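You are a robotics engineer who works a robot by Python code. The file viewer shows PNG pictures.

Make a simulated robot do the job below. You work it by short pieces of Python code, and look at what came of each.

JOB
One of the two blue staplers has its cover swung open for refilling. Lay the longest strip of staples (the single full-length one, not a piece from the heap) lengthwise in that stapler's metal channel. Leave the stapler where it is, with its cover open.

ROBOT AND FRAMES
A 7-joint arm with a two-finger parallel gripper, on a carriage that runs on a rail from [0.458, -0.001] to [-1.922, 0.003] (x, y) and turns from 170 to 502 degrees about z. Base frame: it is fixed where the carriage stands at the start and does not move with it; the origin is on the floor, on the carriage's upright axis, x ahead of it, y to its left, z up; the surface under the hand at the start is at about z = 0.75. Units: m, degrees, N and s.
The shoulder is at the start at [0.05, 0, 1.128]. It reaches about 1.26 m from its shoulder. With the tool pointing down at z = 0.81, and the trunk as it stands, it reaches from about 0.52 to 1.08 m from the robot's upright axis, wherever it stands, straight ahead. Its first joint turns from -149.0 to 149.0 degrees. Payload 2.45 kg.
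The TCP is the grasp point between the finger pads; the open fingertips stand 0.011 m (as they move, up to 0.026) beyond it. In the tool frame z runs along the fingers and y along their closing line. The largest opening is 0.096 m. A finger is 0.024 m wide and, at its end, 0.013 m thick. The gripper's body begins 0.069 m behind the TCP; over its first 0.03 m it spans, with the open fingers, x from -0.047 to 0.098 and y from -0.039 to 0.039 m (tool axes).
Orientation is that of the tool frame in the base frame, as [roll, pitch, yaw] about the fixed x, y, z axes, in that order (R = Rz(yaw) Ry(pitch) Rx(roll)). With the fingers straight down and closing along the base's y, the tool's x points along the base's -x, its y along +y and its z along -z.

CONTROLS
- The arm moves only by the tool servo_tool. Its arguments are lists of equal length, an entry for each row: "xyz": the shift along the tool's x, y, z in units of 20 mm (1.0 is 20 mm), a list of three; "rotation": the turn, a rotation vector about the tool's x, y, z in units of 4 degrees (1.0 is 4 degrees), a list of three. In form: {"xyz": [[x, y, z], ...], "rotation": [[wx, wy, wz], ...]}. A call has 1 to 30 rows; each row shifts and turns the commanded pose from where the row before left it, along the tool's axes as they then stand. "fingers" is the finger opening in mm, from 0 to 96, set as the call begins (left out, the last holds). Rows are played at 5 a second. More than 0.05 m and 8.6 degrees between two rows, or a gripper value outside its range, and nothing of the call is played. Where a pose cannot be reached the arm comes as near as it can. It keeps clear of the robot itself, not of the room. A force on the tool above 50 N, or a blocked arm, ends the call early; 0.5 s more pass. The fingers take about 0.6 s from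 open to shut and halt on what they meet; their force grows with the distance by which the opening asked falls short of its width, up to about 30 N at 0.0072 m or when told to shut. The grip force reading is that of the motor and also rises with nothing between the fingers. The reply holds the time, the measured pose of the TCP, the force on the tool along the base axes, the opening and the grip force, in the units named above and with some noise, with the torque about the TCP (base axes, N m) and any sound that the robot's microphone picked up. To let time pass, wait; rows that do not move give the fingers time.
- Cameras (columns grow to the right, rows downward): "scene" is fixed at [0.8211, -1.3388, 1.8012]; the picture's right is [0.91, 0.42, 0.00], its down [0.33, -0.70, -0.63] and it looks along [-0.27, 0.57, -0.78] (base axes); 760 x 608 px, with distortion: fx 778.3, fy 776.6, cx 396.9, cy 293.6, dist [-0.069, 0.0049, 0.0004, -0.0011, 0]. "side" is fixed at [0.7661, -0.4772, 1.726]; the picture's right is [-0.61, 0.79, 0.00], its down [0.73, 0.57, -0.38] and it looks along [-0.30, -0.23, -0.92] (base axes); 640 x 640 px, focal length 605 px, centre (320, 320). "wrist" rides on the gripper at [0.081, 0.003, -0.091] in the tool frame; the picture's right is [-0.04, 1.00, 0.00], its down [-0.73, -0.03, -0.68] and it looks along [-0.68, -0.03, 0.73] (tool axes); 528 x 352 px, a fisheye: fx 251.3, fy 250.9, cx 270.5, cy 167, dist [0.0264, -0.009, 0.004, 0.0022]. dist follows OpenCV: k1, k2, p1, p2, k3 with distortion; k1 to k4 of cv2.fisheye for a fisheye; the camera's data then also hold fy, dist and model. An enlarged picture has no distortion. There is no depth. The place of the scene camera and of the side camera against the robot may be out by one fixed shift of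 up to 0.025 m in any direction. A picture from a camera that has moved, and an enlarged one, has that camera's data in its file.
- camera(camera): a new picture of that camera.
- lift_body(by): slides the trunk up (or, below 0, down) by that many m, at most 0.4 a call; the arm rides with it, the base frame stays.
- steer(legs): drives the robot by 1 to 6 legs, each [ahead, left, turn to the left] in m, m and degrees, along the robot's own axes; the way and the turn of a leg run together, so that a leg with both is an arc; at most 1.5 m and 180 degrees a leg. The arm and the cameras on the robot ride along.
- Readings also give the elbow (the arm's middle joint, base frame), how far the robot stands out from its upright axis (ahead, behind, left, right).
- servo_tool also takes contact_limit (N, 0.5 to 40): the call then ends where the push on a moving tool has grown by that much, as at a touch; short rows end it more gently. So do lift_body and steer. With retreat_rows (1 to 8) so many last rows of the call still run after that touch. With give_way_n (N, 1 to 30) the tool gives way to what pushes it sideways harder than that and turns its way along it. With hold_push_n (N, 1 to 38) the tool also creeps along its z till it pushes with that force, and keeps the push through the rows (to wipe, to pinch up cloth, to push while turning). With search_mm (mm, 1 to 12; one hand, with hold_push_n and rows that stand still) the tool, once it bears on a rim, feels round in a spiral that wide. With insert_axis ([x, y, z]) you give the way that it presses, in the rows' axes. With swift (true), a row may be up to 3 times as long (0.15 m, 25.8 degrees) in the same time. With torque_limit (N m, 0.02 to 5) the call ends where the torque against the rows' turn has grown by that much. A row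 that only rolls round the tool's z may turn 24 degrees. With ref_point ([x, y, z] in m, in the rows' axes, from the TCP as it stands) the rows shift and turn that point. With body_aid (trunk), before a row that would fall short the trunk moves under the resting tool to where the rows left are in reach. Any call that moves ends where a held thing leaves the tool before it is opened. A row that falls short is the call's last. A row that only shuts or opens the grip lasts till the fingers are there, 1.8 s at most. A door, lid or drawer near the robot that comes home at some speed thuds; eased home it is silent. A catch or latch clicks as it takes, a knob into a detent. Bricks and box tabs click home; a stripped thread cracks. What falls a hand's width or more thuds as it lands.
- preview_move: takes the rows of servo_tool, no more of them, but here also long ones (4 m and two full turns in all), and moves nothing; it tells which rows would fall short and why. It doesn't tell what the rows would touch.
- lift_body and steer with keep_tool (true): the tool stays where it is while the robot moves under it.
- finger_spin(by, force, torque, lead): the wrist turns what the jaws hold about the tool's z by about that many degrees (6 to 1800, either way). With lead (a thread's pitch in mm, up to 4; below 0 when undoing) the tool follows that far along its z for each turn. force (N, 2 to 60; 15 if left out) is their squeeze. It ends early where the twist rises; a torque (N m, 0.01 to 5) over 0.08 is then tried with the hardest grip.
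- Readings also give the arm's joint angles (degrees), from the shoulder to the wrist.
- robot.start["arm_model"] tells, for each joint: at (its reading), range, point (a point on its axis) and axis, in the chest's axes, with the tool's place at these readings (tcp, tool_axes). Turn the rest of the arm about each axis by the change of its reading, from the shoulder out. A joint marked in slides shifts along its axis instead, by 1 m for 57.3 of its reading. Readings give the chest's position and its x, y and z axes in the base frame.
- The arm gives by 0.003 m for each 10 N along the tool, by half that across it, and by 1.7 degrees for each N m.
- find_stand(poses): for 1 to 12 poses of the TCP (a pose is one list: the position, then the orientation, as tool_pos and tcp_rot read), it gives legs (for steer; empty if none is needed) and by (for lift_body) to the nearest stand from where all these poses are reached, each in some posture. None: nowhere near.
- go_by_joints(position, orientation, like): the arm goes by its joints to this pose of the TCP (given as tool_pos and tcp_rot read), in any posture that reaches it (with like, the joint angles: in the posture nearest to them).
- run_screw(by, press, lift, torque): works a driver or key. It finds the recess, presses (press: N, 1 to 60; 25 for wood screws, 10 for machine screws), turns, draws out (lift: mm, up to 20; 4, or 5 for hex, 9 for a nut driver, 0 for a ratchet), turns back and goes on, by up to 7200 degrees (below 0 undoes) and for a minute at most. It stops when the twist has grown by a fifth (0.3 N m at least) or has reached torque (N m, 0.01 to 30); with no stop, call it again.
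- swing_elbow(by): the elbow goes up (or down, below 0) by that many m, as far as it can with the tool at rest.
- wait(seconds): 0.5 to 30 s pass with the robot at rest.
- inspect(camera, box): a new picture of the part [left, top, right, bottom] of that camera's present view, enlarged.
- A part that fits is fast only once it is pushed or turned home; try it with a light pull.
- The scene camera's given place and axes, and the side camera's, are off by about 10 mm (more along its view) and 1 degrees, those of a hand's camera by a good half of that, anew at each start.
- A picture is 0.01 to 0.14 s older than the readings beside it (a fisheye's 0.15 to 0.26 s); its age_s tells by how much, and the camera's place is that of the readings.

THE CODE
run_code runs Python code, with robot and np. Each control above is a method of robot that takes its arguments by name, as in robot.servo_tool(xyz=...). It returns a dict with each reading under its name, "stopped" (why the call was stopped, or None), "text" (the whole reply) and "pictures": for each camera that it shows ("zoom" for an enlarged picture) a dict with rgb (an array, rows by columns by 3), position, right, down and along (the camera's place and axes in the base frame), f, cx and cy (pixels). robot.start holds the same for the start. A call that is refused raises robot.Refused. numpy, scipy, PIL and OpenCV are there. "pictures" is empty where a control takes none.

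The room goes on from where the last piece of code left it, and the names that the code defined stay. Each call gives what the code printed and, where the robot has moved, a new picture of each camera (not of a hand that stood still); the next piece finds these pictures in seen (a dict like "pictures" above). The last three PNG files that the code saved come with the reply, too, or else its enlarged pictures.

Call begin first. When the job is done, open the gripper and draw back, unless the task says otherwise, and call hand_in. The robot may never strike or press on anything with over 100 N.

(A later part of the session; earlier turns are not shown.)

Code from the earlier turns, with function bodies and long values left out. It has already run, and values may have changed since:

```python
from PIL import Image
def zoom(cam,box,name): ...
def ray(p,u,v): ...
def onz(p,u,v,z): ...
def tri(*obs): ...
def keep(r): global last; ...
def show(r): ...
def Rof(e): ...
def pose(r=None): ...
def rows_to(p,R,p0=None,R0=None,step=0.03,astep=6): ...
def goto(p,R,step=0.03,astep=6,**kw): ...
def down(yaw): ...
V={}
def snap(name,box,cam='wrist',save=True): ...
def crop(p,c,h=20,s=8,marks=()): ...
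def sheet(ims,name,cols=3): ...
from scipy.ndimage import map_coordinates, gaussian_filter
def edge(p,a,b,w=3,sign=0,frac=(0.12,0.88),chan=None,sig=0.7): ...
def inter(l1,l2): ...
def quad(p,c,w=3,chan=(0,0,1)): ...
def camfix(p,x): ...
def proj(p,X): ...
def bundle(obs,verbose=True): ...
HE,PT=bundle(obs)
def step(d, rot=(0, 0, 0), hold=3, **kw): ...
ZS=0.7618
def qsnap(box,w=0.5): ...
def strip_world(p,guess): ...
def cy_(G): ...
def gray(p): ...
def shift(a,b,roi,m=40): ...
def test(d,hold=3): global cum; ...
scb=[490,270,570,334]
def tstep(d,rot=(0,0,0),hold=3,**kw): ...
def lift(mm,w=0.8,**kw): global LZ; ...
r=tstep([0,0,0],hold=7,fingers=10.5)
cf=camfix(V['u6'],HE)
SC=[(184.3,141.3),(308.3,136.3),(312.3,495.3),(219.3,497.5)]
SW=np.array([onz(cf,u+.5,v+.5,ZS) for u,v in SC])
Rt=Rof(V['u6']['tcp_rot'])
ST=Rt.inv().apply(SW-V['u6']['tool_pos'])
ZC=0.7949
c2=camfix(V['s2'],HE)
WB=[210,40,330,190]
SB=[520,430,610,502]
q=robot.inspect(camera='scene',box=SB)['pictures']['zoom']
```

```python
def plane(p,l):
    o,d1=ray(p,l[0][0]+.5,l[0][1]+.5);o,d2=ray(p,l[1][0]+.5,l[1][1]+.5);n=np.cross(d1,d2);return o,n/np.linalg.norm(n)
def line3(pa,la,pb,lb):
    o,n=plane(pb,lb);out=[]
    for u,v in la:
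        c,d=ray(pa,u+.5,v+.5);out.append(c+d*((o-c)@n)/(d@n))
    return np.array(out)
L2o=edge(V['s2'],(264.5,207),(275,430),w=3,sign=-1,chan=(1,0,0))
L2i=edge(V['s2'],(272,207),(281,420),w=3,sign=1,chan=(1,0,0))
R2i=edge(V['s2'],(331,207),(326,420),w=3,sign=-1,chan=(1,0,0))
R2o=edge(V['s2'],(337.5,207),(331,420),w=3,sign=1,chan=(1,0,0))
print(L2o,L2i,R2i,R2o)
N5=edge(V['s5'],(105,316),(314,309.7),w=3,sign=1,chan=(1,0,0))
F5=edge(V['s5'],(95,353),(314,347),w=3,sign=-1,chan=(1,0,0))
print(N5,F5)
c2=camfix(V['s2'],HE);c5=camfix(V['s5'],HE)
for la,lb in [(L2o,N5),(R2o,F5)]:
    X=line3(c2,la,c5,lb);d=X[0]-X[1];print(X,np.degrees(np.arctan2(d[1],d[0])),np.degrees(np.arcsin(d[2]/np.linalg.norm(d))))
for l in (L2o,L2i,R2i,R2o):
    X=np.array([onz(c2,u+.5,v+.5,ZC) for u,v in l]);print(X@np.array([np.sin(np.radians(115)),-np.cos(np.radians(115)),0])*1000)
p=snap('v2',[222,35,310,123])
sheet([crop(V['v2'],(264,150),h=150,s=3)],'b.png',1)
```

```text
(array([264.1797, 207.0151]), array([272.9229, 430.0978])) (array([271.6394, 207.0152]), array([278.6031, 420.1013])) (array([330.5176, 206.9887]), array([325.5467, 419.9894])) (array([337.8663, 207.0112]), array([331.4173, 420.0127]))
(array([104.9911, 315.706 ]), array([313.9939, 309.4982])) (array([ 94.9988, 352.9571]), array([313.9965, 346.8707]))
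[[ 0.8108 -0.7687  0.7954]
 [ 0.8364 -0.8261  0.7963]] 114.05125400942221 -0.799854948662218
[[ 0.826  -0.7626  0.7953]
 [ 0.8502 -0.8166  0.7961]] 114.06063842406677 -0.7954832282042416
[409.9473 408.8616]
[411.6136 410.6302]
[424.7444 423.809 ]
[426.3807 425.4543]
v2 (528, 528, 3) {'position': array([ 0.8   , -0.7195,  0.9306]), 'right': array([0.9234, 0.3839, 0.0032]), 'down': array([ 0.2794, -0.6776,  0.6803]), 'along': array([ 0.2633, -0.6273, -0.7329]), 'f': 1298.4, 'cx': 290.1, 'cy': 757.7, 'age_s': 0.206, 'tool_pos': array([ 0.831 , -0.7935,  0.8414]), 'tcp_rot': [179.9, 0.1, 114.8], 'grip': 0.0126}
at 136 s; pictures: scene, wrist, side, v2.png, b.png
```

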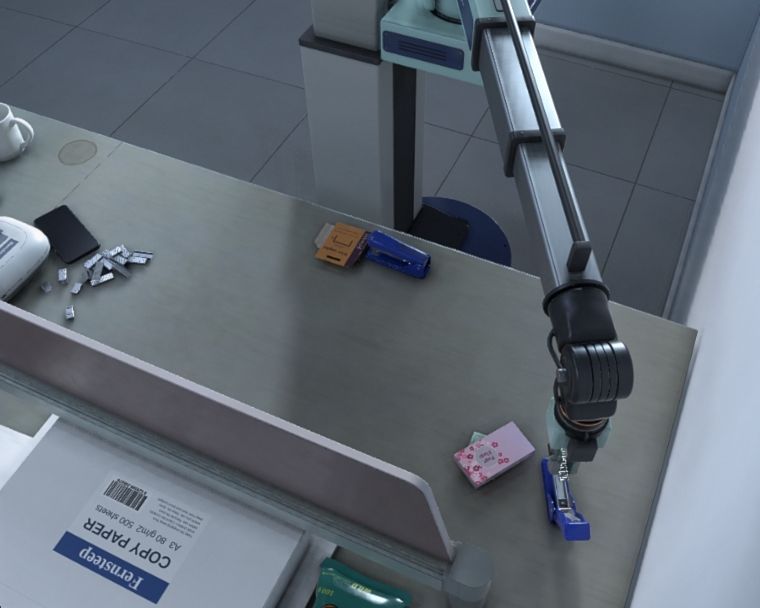

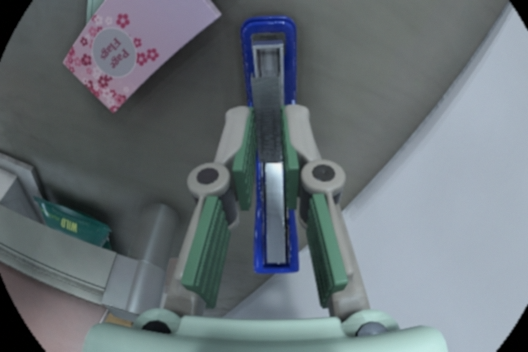

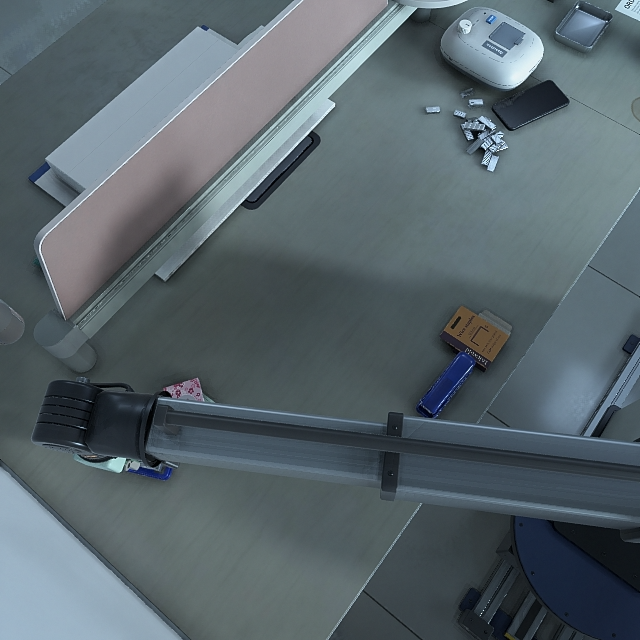

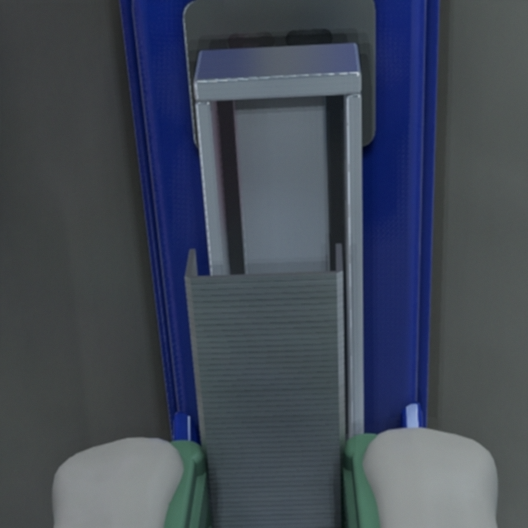

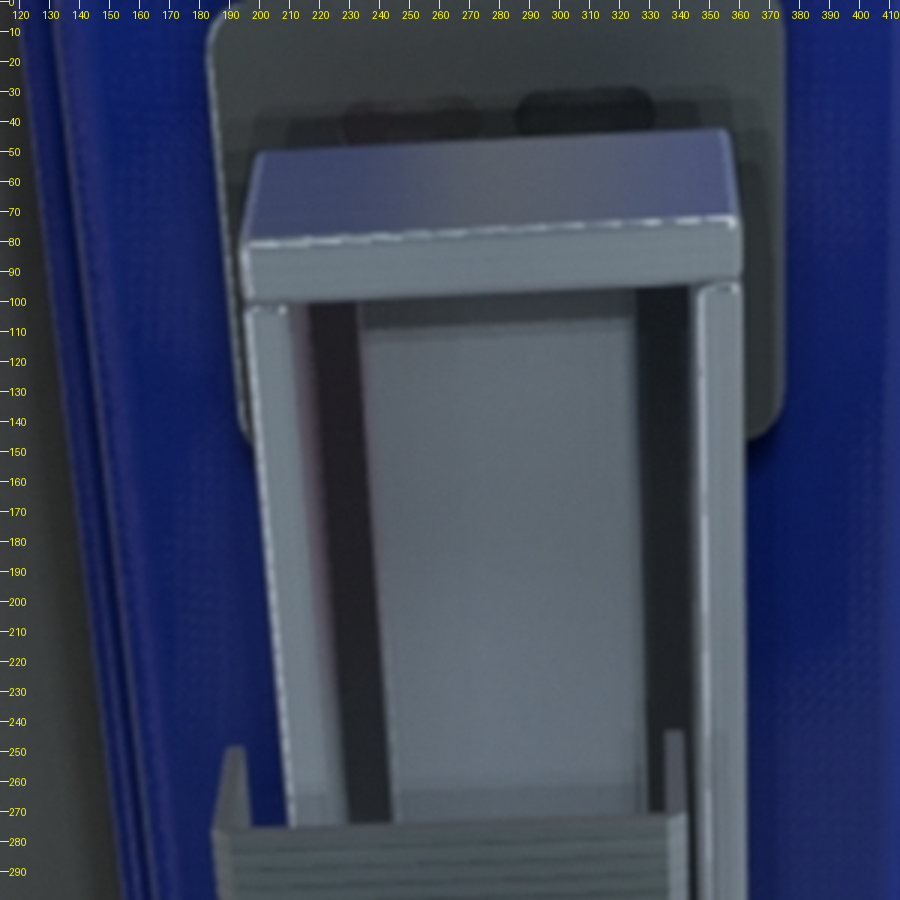

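```python
show(tstep([0,1.0,9],hold=3))
show(tstep([0,0,8],hold=4))
WB=[208,50,328,170]
SB=[525,440,605,504]
def both(n):
    p=snap(n,WB)
    q=robot.inspect(camera='scene',box=SB)['pictures']['zoom'];Image.fromarray(q['rgb']).save(n+'_s.png');V[n+'_s']=q
both('v3')
```

```text
{'stopped': None, 'time': 137.0, 'tool_pos': [0.8316, -0.7928, 0.8318], 'tcp_rot': [179.9, 0.1, 114.8], 'force': [0.1, 0.0, 0.3], 'moment': [0.03, 0.01, 0.01], 'grip_width': 0.0126, 'finger_force': 10.4}
{'stopped': None, 'time': 138.1, 'tool_pos': [0.8315, -0.794, 0.8247], 'tcp_rot': [179.9, 0.1, 114.8], 'force': [-0.2, -0.3, 0.4], 'moment': [-0.02, -0.03, 0.02], 'grip_width': 0.0126, 'finger_force': 10.2}
v3 (528, 528, 3) {'position': array([ 0.8016, -0.7194,  0.915 ]), 'right': array([0.9245, 0.3813, 0.0018]), 'down': array([ 0.2781, -0.6776,  0.6808]), 'along': array([ 0.2608, -0.6289, -0.7325]), 'f': 1009.6, 'cx': 275.3, 'cy': 515.5, 'age_s': 0.185, 'tool_pos': array([ 0.8314, -0.794 ,  0.8246]), 'tcp_rot': [179.9, 0.1, 114.8], 'grip': 0.0126}
at 139 s; pictures: scene, wrist, side, v3.png, v3_s.png
```

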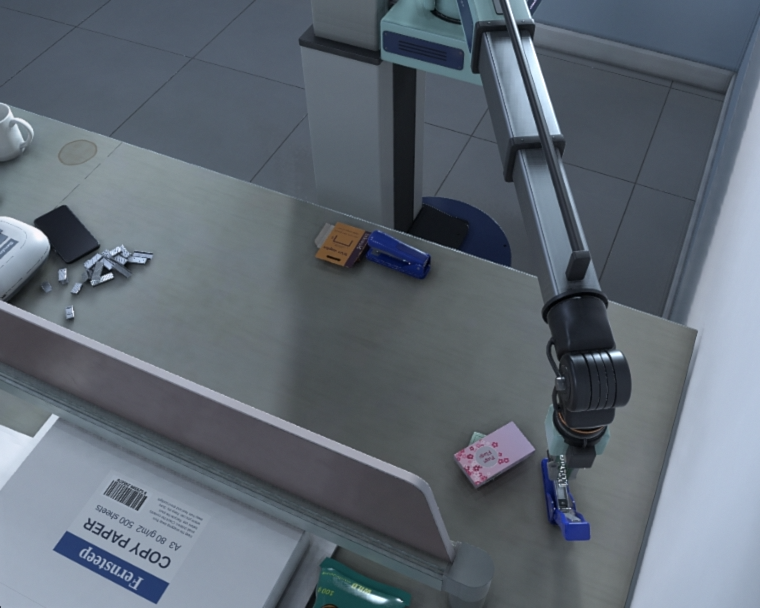

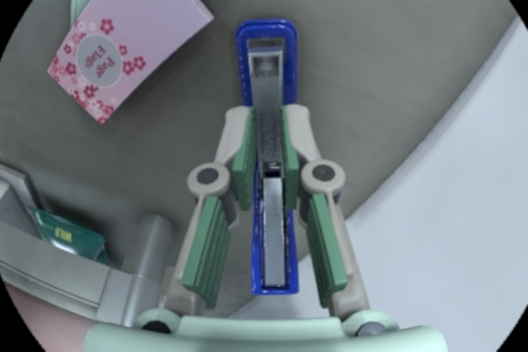

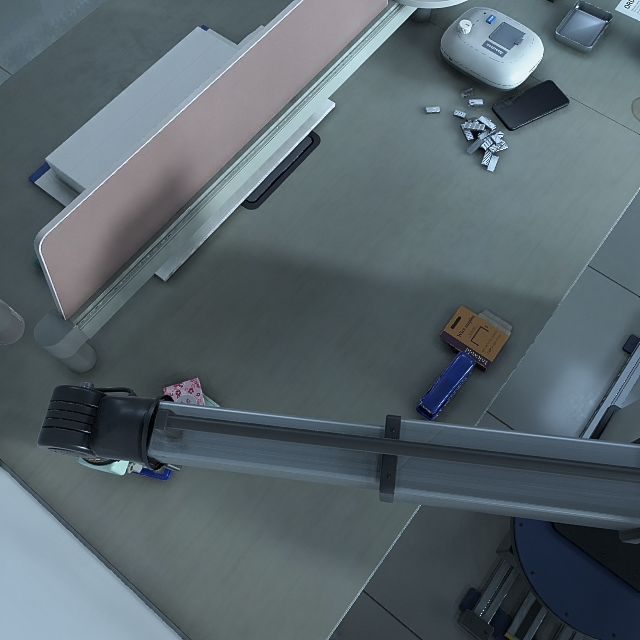

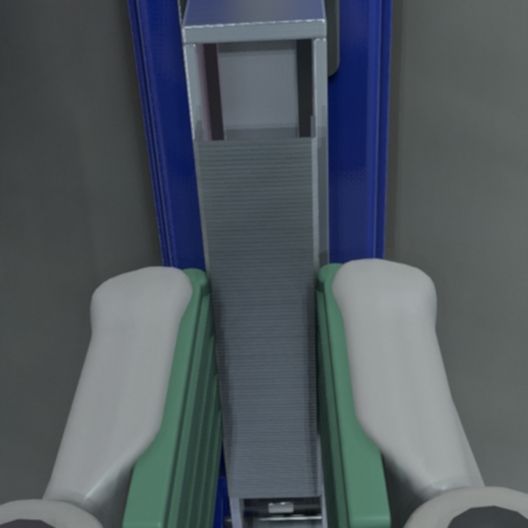

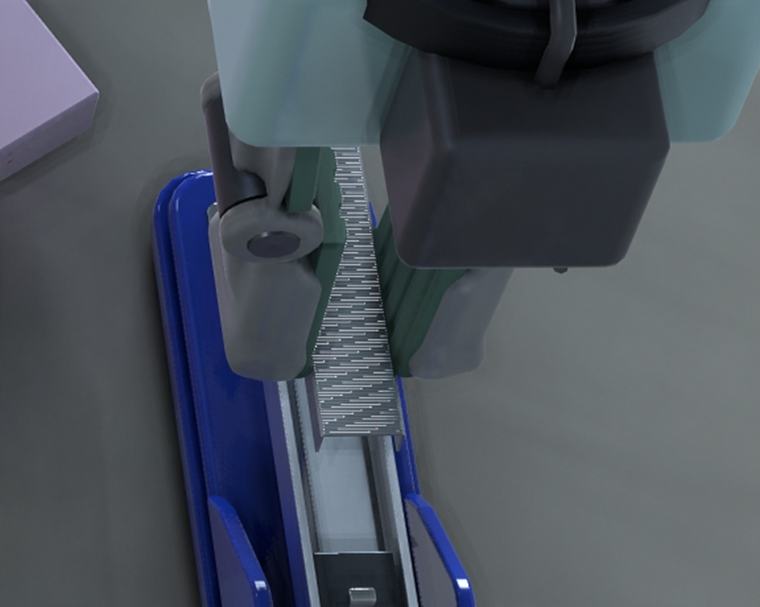

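```python
p=snap('v4',[222,40,310,128],save=False)
sheet([crop(V['v4'],(280,170),h=130,s=4)],'a.png',1)
sheet([crop(V['v3_s'],(350,480),h=125,s=4)],'b.png',1)
sheet([crop(V['v3'],(275,470),h=65,s=7)],'c.png',1)
```

```text
v4 (528, 528, 3) {'position': array([ 0.8016, -0.7194,  0.915 ]), 'right': array([0.9245, 0.3813, 0.0019]), 'down': array([ 0.2781, -0.6776,  0.6808]), 'along': array([ 0.2608, -0.6289, -0.7325]), 'f': 1318.1, 'cx': 290.1, 'cy': 734.5, 'age_s': 0.196, 'tool_pos': array([ 0.8314, -0.794 ,  0.8247]), 'tcp_rot': [179.9, 0.1, 114.8], 'grip': 0.0126}
at 139 s; pictures: scene, wrist, side, a.png, b.png, c.png
```

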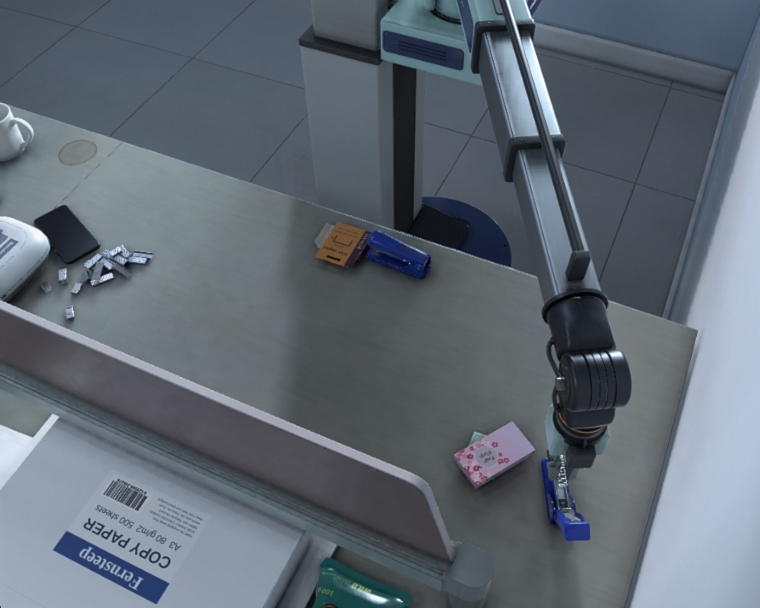

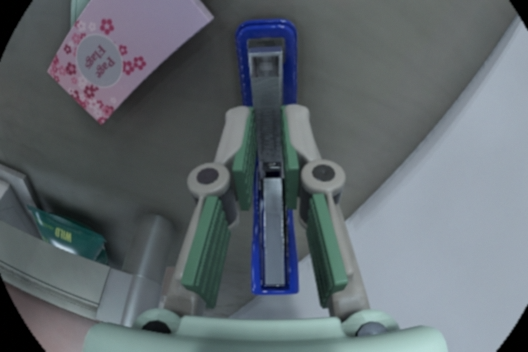

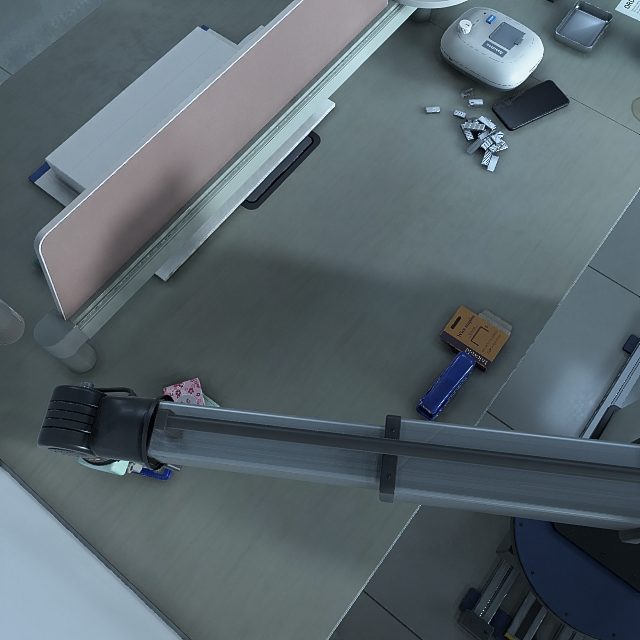

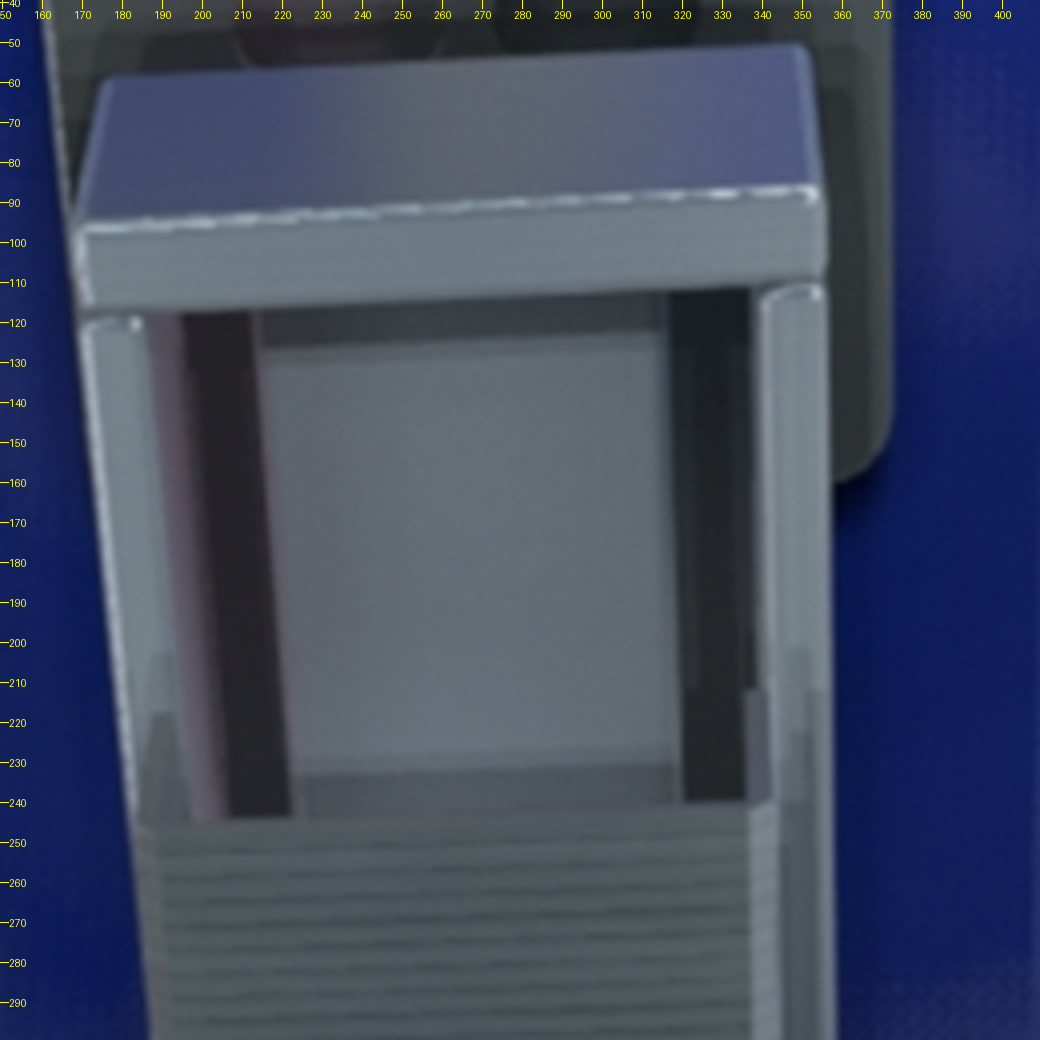

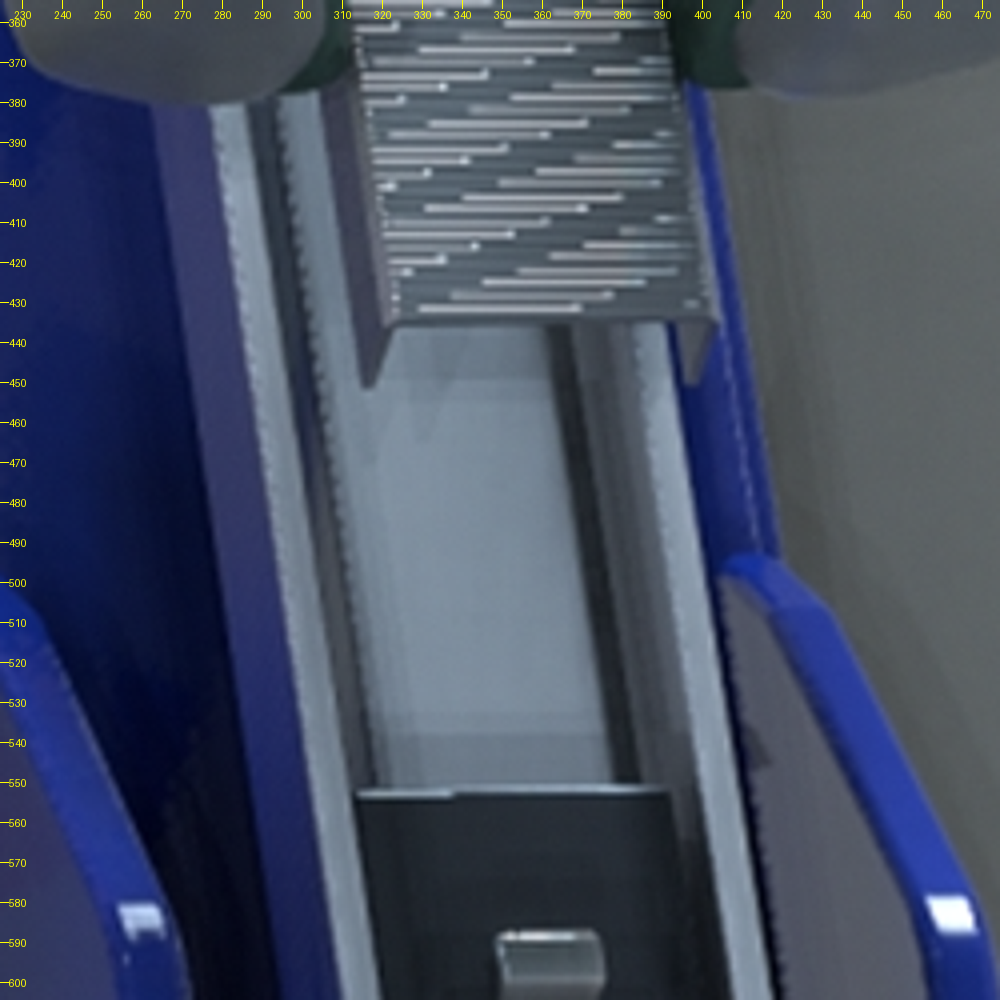

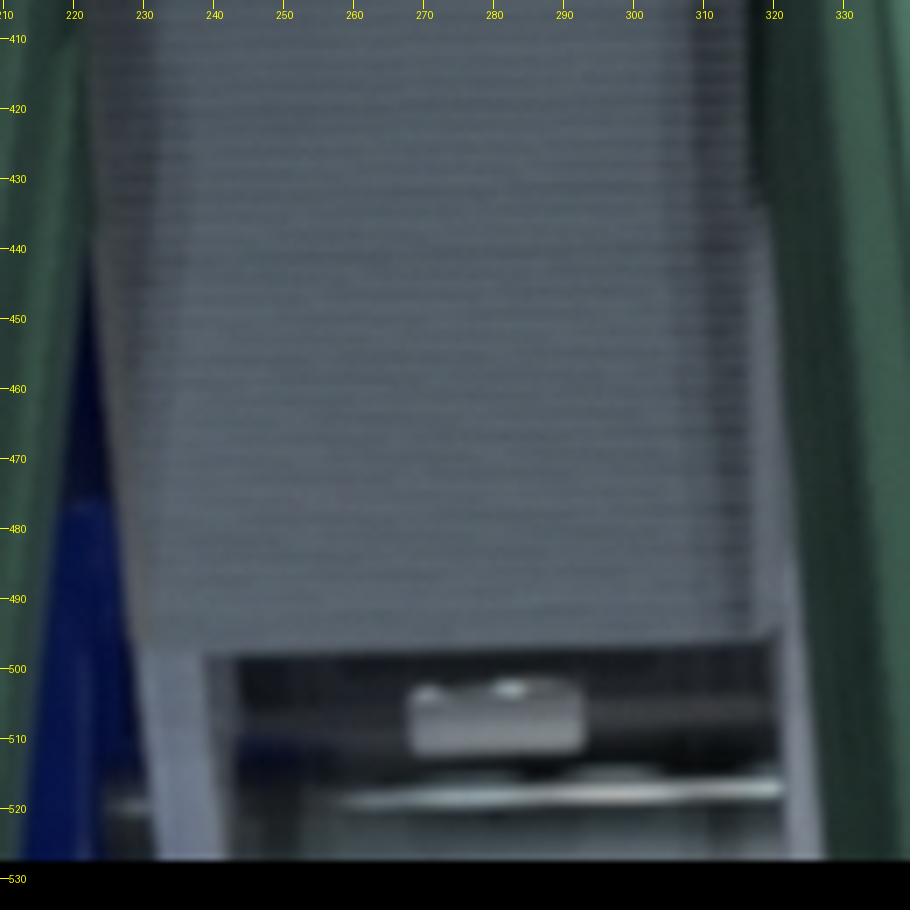

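```python
FB=[222,40,310,128]
def blueness(p): 
    return dict(rgb=np.repeat((p['rgb'][...,0].astype(float))[...,None],3,2))
def rowedge(p,row,u0,u1,sign,hw=3):
    g=gaussian_filter(p['rgb'][...,0].astype(float),0.8)[row-hw:row+hw+1].mean(0)
    d=np.gradient(g)*sign;i=u0+np.argmax(d[u0:u1]);l,c,r=d[i-1:i+2]
    return i+0.5*(l-r)/(l-2*c+r)
def chan_lines(p,rows=range(150,205,6)):
    L=[rowedge(p,y,145,215,1) for y in rows];R=[rowedge(p,y,325,390,-1) for y in rows]
    return np.array(L),np.array(R)
def meas(n,save=True):
    p=qsnap(FB);V[n]=p
    L=[rowedge(p,y,150,215,1) for y in range(175,212,4)]
    rows=list(range(175,340,4));R=[rowedge(p,y,330,390,-1) for y in rows]
    l=np.polyval(np.polyfit(list(range(175,212,4)),L,1),215);cr=np.polyfit(rows,R,1);r=np.polyval(cr,215)
    print(n,'outer',round(l,1),round(r,1),'w',round(r-l,1),'channel-strip mm',round(((l+r)/2-264.5)*16.6/(r-l),2),'right slope',round(cr[0],4),p['tool_pos'],p['tcp_rot'])
    if save:
        q=robot.inspect(camera='scene',box=SB)['pictures']['zoom'];V[n+'_s']=q
        p2=robot.inspect(camera='wrist',box=[228,110,316,198])['pictures']['zoom'];V[n+'_r']=p2
        sheet([crop(p,(270,200),h=120,s=3),crop(q,(350,480),h=120,s=3)],n+'.png',2)
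        Image.fromarray(p2['rgb']).save(n+'_r.png')
    return p
meas('w0',False)
lift(-4)
p=meas('w1')
```

```text
w0 outer 178.5 357.9 w 179.3 channel-strip mm 0.34 right slope 0.0104 [ 0.8314 -0.794   0.8247] [179.9, 0.1, 114.8]
LZ -4.0 None [0.8325, -0.7941, 0.8196] F [0.4, 0.1, -0.1] M [-0.02, -0.01, -0.02] [-0.629, 0.081] 0.0126
w1 outer 174.0 359.4 w 185.4 channel-strip mm 0.2 right slope 0.0095 [ 0.8325 -0.7941  0.8197] [179.9, 0.1, 114.8]
at 142 s; pictures: scene, wrist, side, w1.png, w1_r.png
```

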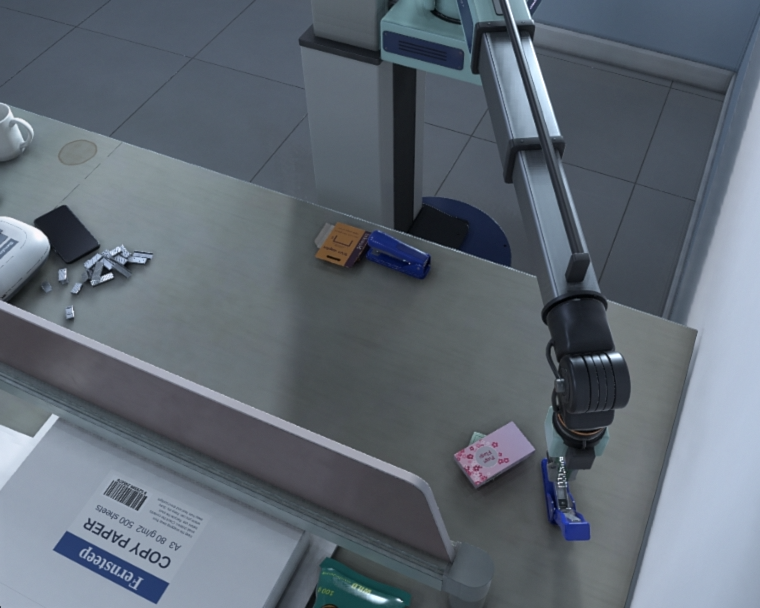

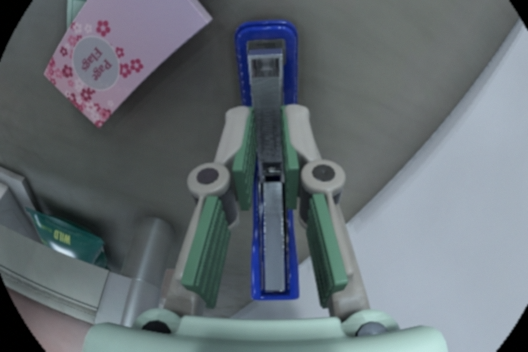

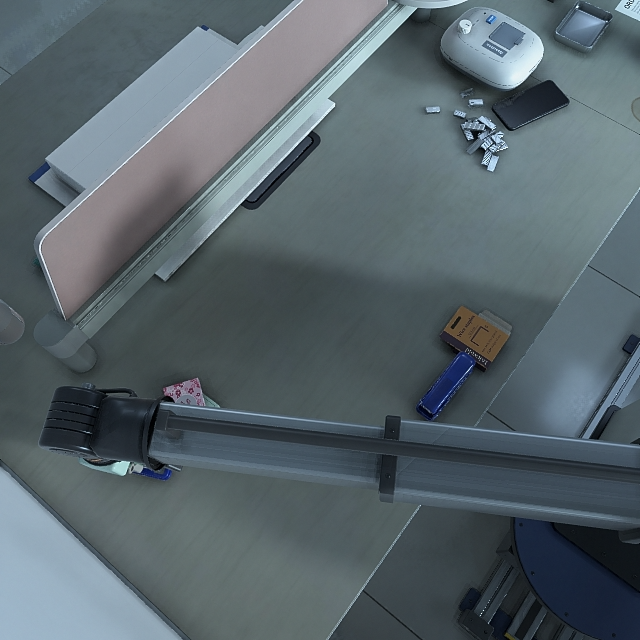

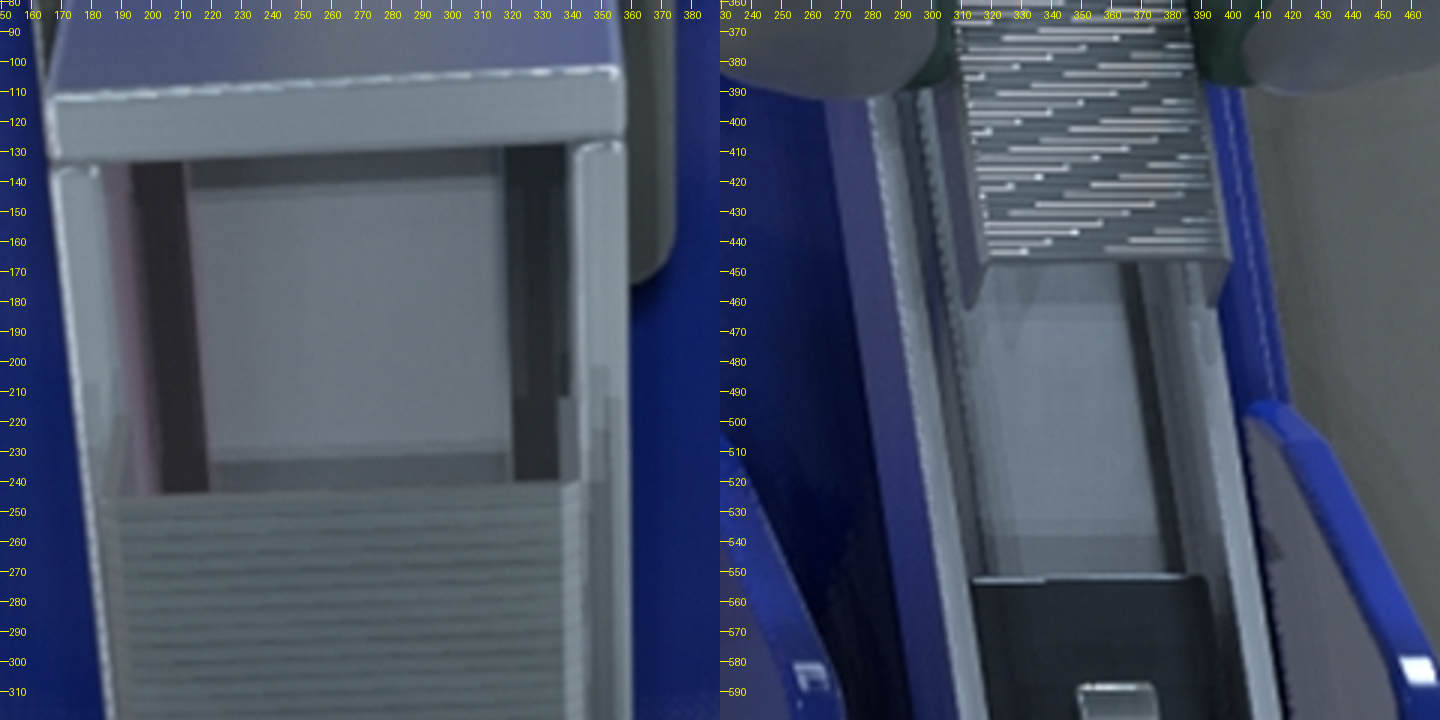

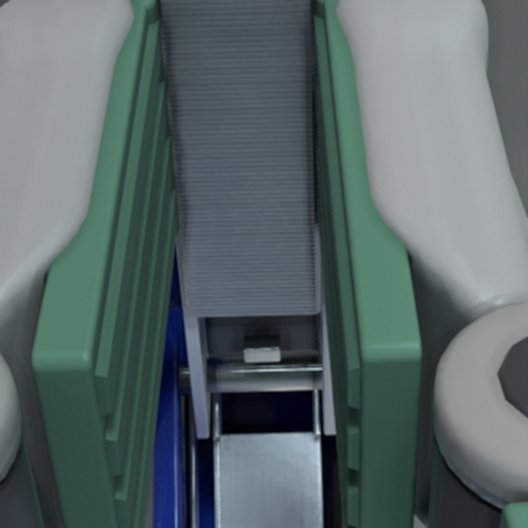

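```python
lift(-3.5)
p=meas('w2')
sheet([crop(V['w2_r'],(262,370),h=100,s=5)],'c.png',1)
```

```text
LZ -7.5 None [0.8327, -0.7943, 0.8181] F [-0.5, 0.6, 0.1] M [0.04, 0.03, -0.01] [-0.626, 0.084] 0.0126
w2 outer 170.5 360.6 w 190.1 channel-strip mm 0.09 right slope 0.0093 [ 0.8327 -0.7943  0.8181] [179.9, 0.1, 114.8]
at 144 s; pictures: scene, wrist, side, w2.png, w2_r.png, c.png
```

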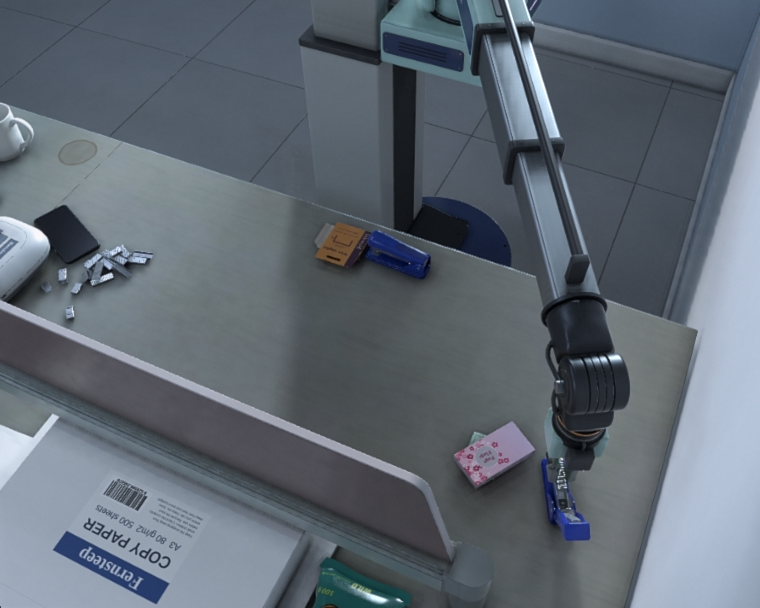

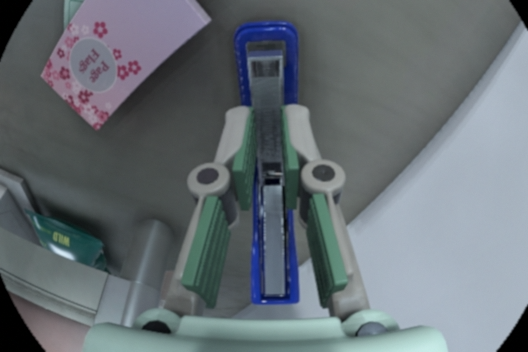

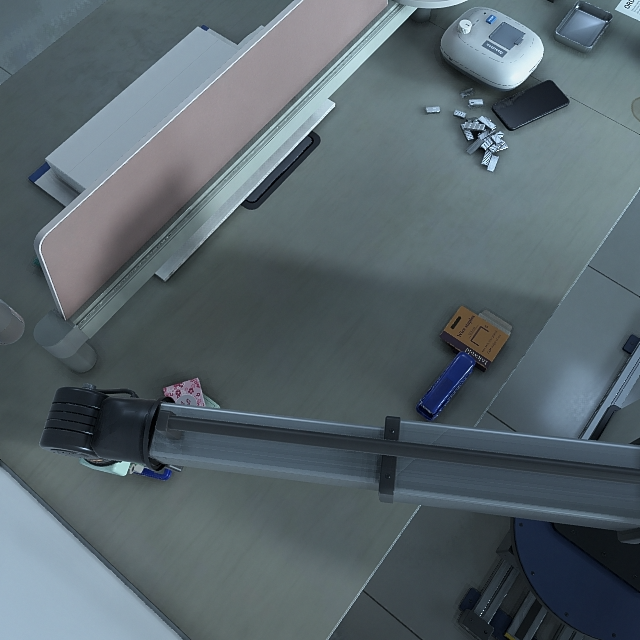

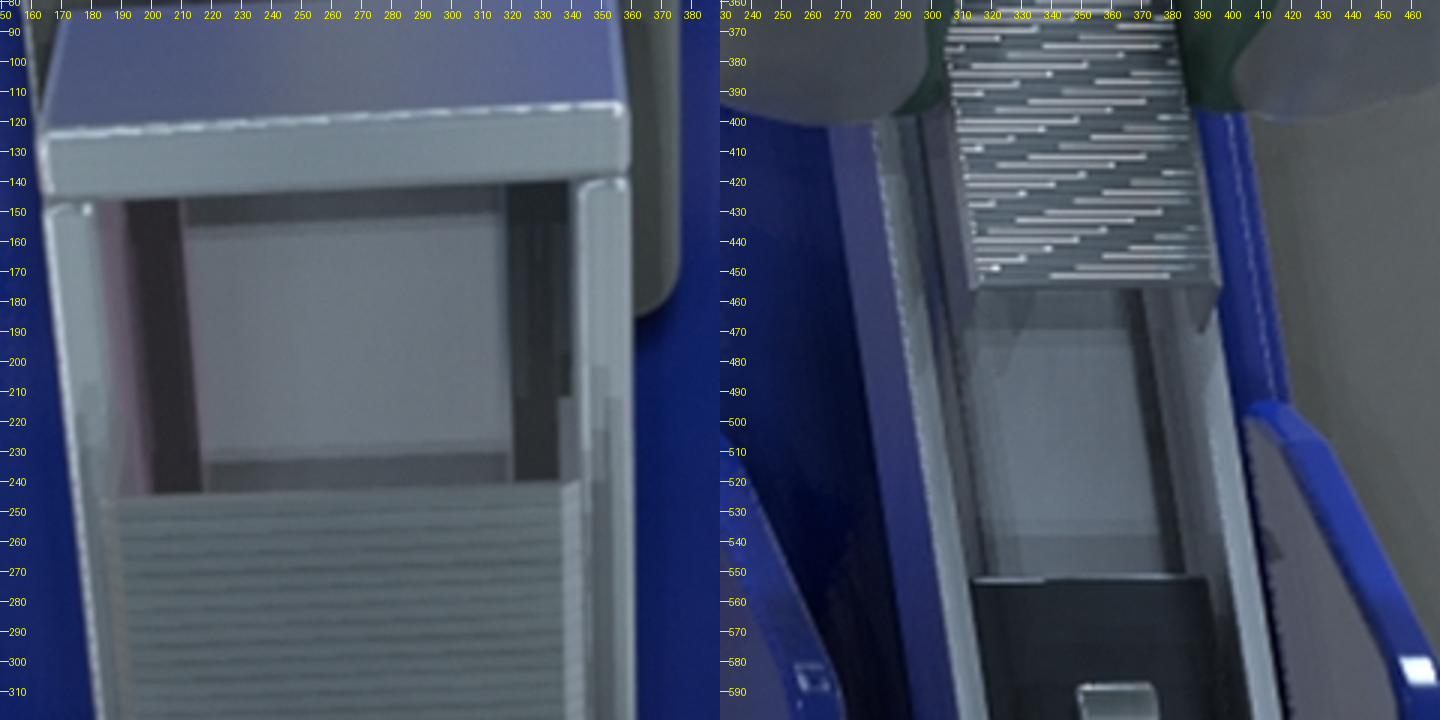

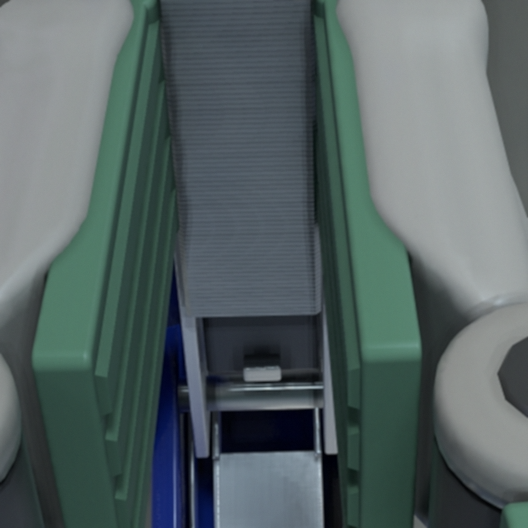

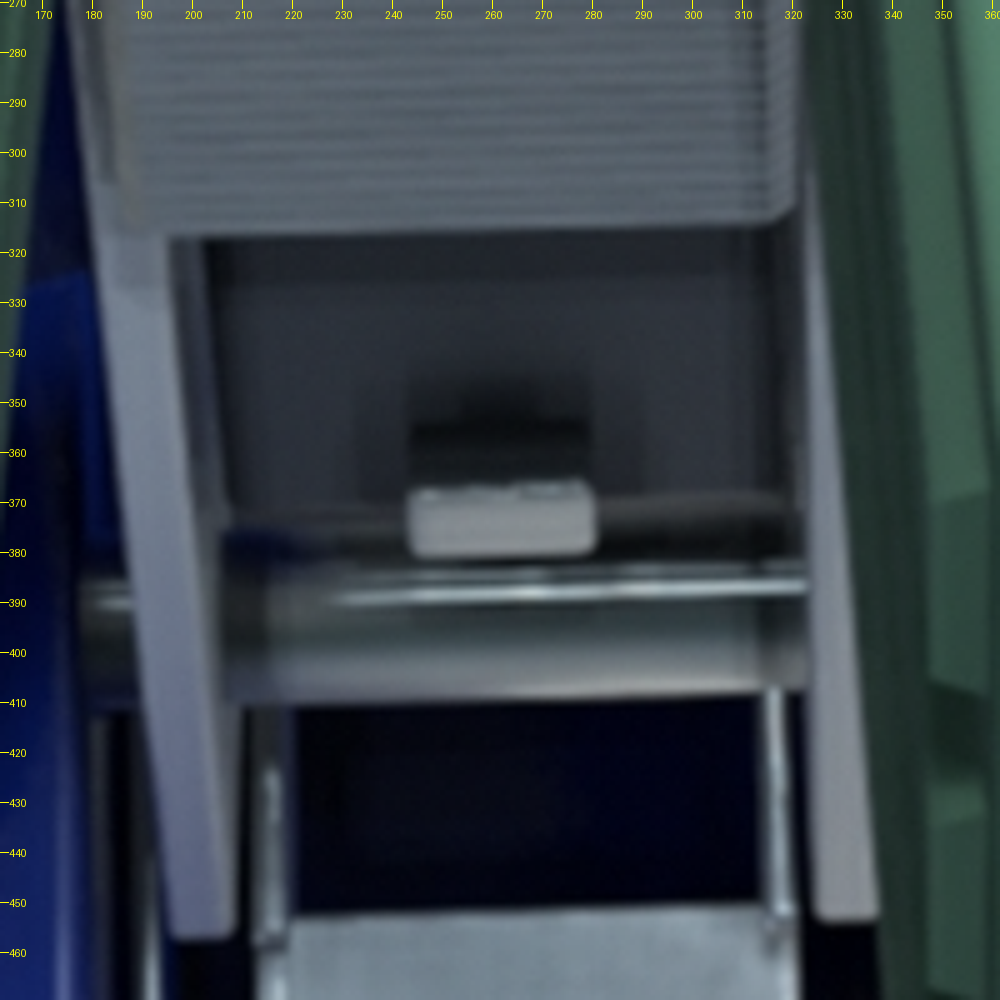

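```python
for i in range(4):
    r=lift(-0.9,w=1.2)
    p=meas('w3',False)
    if r['force'][2]>1.2: break
p=meas('w3')
```

```text
LZ -8.4 None [0.8321, -0.7948, 0.8166] F [0.5, 0.1, 0.1] M [-0.01, 0.0, -0.01] [-0.625, 0.085] 0.0126
w3 outer 169.5 361.3 w 191.8 channel-strip mm 0.08 right slope 0.0089 [ 0.8321 -0.7948  0.8166] [179.9, 0.1, 114.8]
LZ -9.3 None [0.8329, -0.7934, 0.8156] F [-0.2, 0.0, -0.8] M [-0.04, -0.02, 0.0] [-0.624, 0.086] 0.0126
w3 outer 168.2 361.7 w 193.5 channel-strip mm 0.04 right slope 0.0084 [ 0.8329 -0.7934  0.8156] [179.9, 0.1, 114.8]
LZ -10.2 None [0.8328, -0.7942, 0.8156] F [-0.5, 0.1, 0.2] M [-0.01, -0.03, 0.01] [-0.623, 0.087] 0.0126
w3 outer 166.9 362.2 w 195.3 channel-strip mm 0.0 right slope 0.0081 [ 0.8328 -0.7941  0.8156] [179.9, 0.1, 114.8]
LZ -11.1 None [0.8324, -0.7935, 0.8135] F [-0.1, 0.9, 0.0] M [0.0, -0.02, -0.01] [-0.622, 0.088] 0.0126
w3 outer 165.7 362.8 w 197.1 channel-strip mm -0.02 right slope 0.0076 [ 0.8324 -0.7935  0.8135] [179.9, 0.1, 114.8]
w3 outer 165.7 362.7 w 197.1 channel-strip mm -0.03 right slope 0.0077 [ 0.8324 -0.7935  0.8135] [179.9, 0.1, 114.8]
at 154 s; pictures: scene, wrist, side, w3.png, w3_r.png
```

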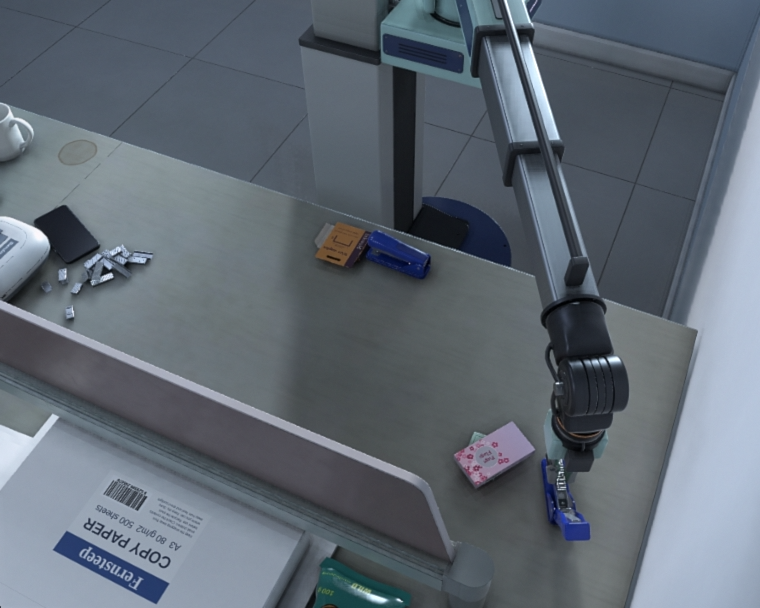

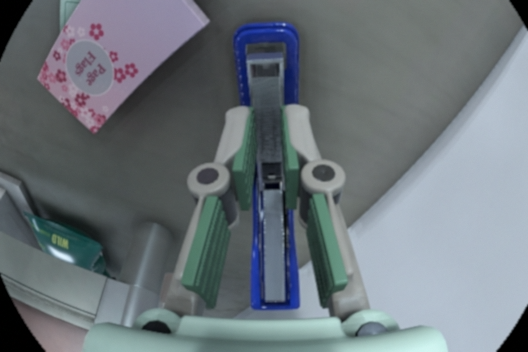

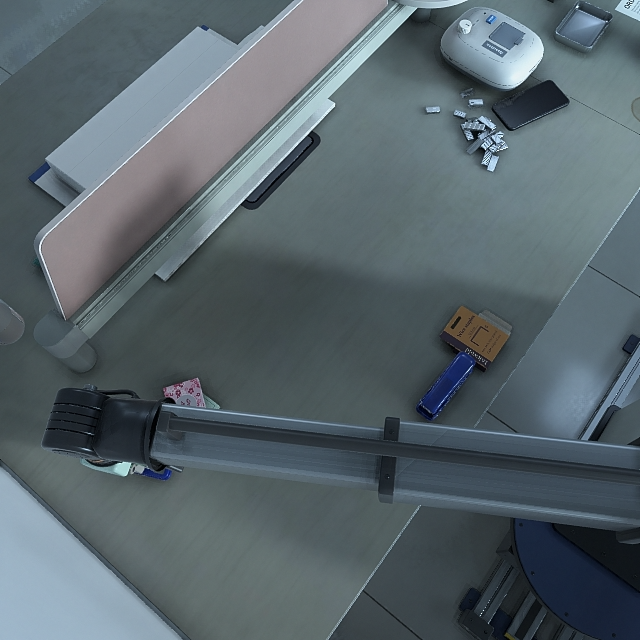

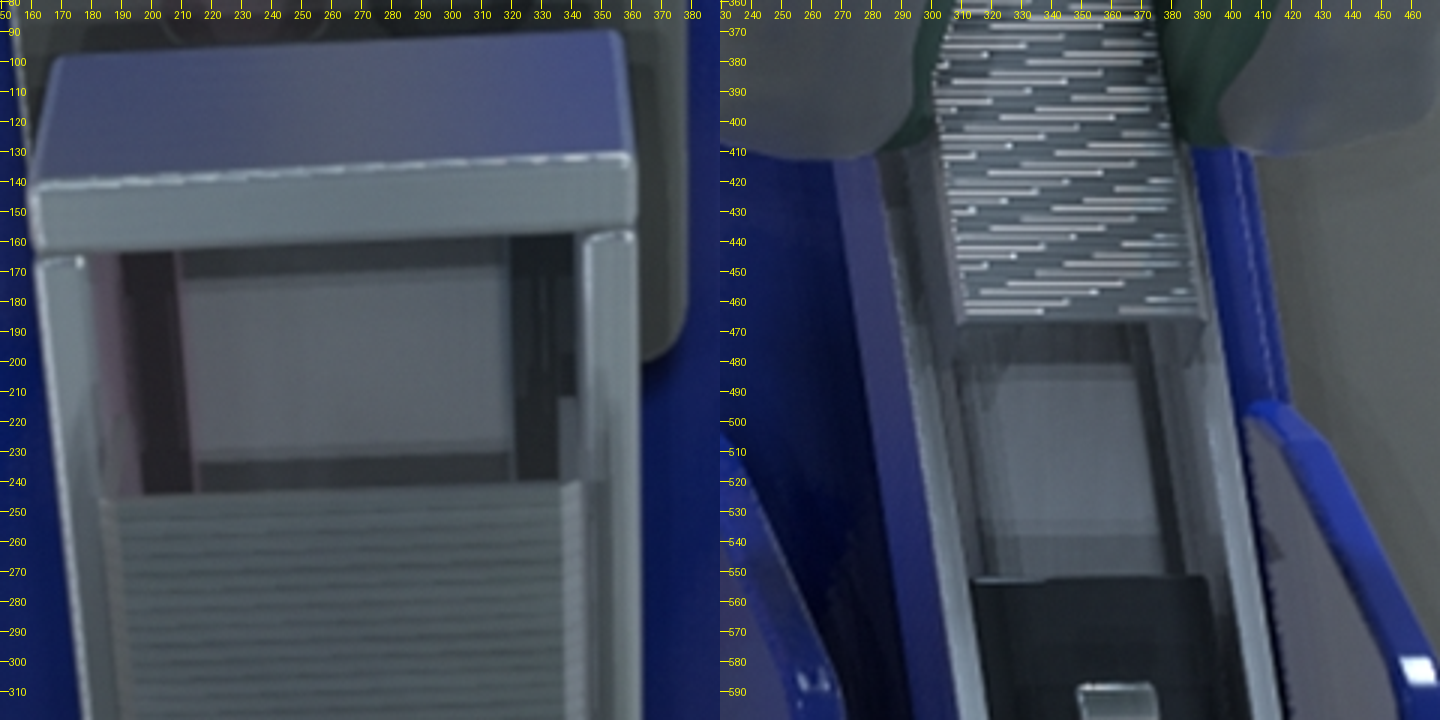

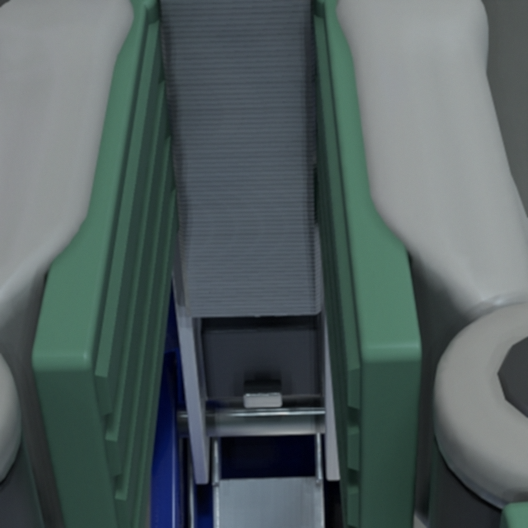

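```python
for i in range(6):
    r=lift(-0.6,w=1.5)
    p=meas('w4',False)
    if r['force'][2]>1.1: break
p=meas('w4')
```

```text
LZ -11.7 None [0.8324, -0.7935, 0.8135] F [0.4, -0.6, 0.5] M [-0.04, -0.01, 0.02] [-0.621, 0.089] 0.0126
w4 outer 165.8 362.9 w 197.1 channel-strip mm -0.01 right slope 0.0075 [ 0.8324 -0.7935  0.8135] [179.9, 0.1, 114.8]
LZ -12.3 None [0.832, -0.7934, 0.8132] F [-0.4, 0.4, -0.5] M [0.03, -0.01, -0.02] [-0.621, 0.089] 0.0126
w4 outer 164.5 363.4 w 198.9 channel-strip mm -0.04 right slope 0.0077 [ 0.8321 -0.7934  0.8132] [179.9, 0.1, 114.8]
LZ -12.9 None [0.8321, -0.7939, 0.812] F [0.5, -0.5, 0.1] M [0.01, 0.02, 0.01] [-0.62, 0.09] 0.0126
w4 outer 163.4 364.2 w 200.8 channel-strip mm -0.06 right slope 0.0066 [ 0.8321 -0.7939  0.812 ] [179.9, 0.1, 114.8]
LZ -13.5 None [0.8321, -0.7939, 0.812] F [-0.1, 0.4, -0.6] M [0.03, 0.01, 0.0] [-0.62, 0.09] 0.0126
w4 outer 163.4 364.3 w 200.9 channel-strip mm -0.06 right slope 0.0067 [ 0.8321 -0.7939  0.812 ] [179.9, 0.1, 114.8]
LZ -14.1 None [0.8313, -0.7944, 0.8104] F [0.7, 0.0, -0.8] M [0.0, -0.01, 0.02] [-0.619, 0.091] 0.0126
w4 outer 161.8 364.6 w 202.8 channel-strip mm -0.11 right slope 0.0078 [ 0.8313 -0.7944  0.8104] [179.9, 0.1, 114.8]
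LZ -14.7 None [0.8313, -0.7944, 0.81] F [-0.5, 0.3, -0.4] M [0.0, 0.05, 0.0] [-0.618, 0.092] 0.0126
w4 outer 161.5 364.8 w 203.3 channel-strip mm -0.11 right slope 0.0083 [ 0.8313 -0.7944  0.81  ] [179.9, 0.1, 114.8]
w4 outer 161.5 364.9 w 203.4 channel-strip mm -0.1 right slope 0.0081 [ 0.8313 -0.7944  0.81  ] [179.9, 0.1, 114.8]
at 170 s; pictures: scene, wrist, side, w4.png, w4_r.png
```

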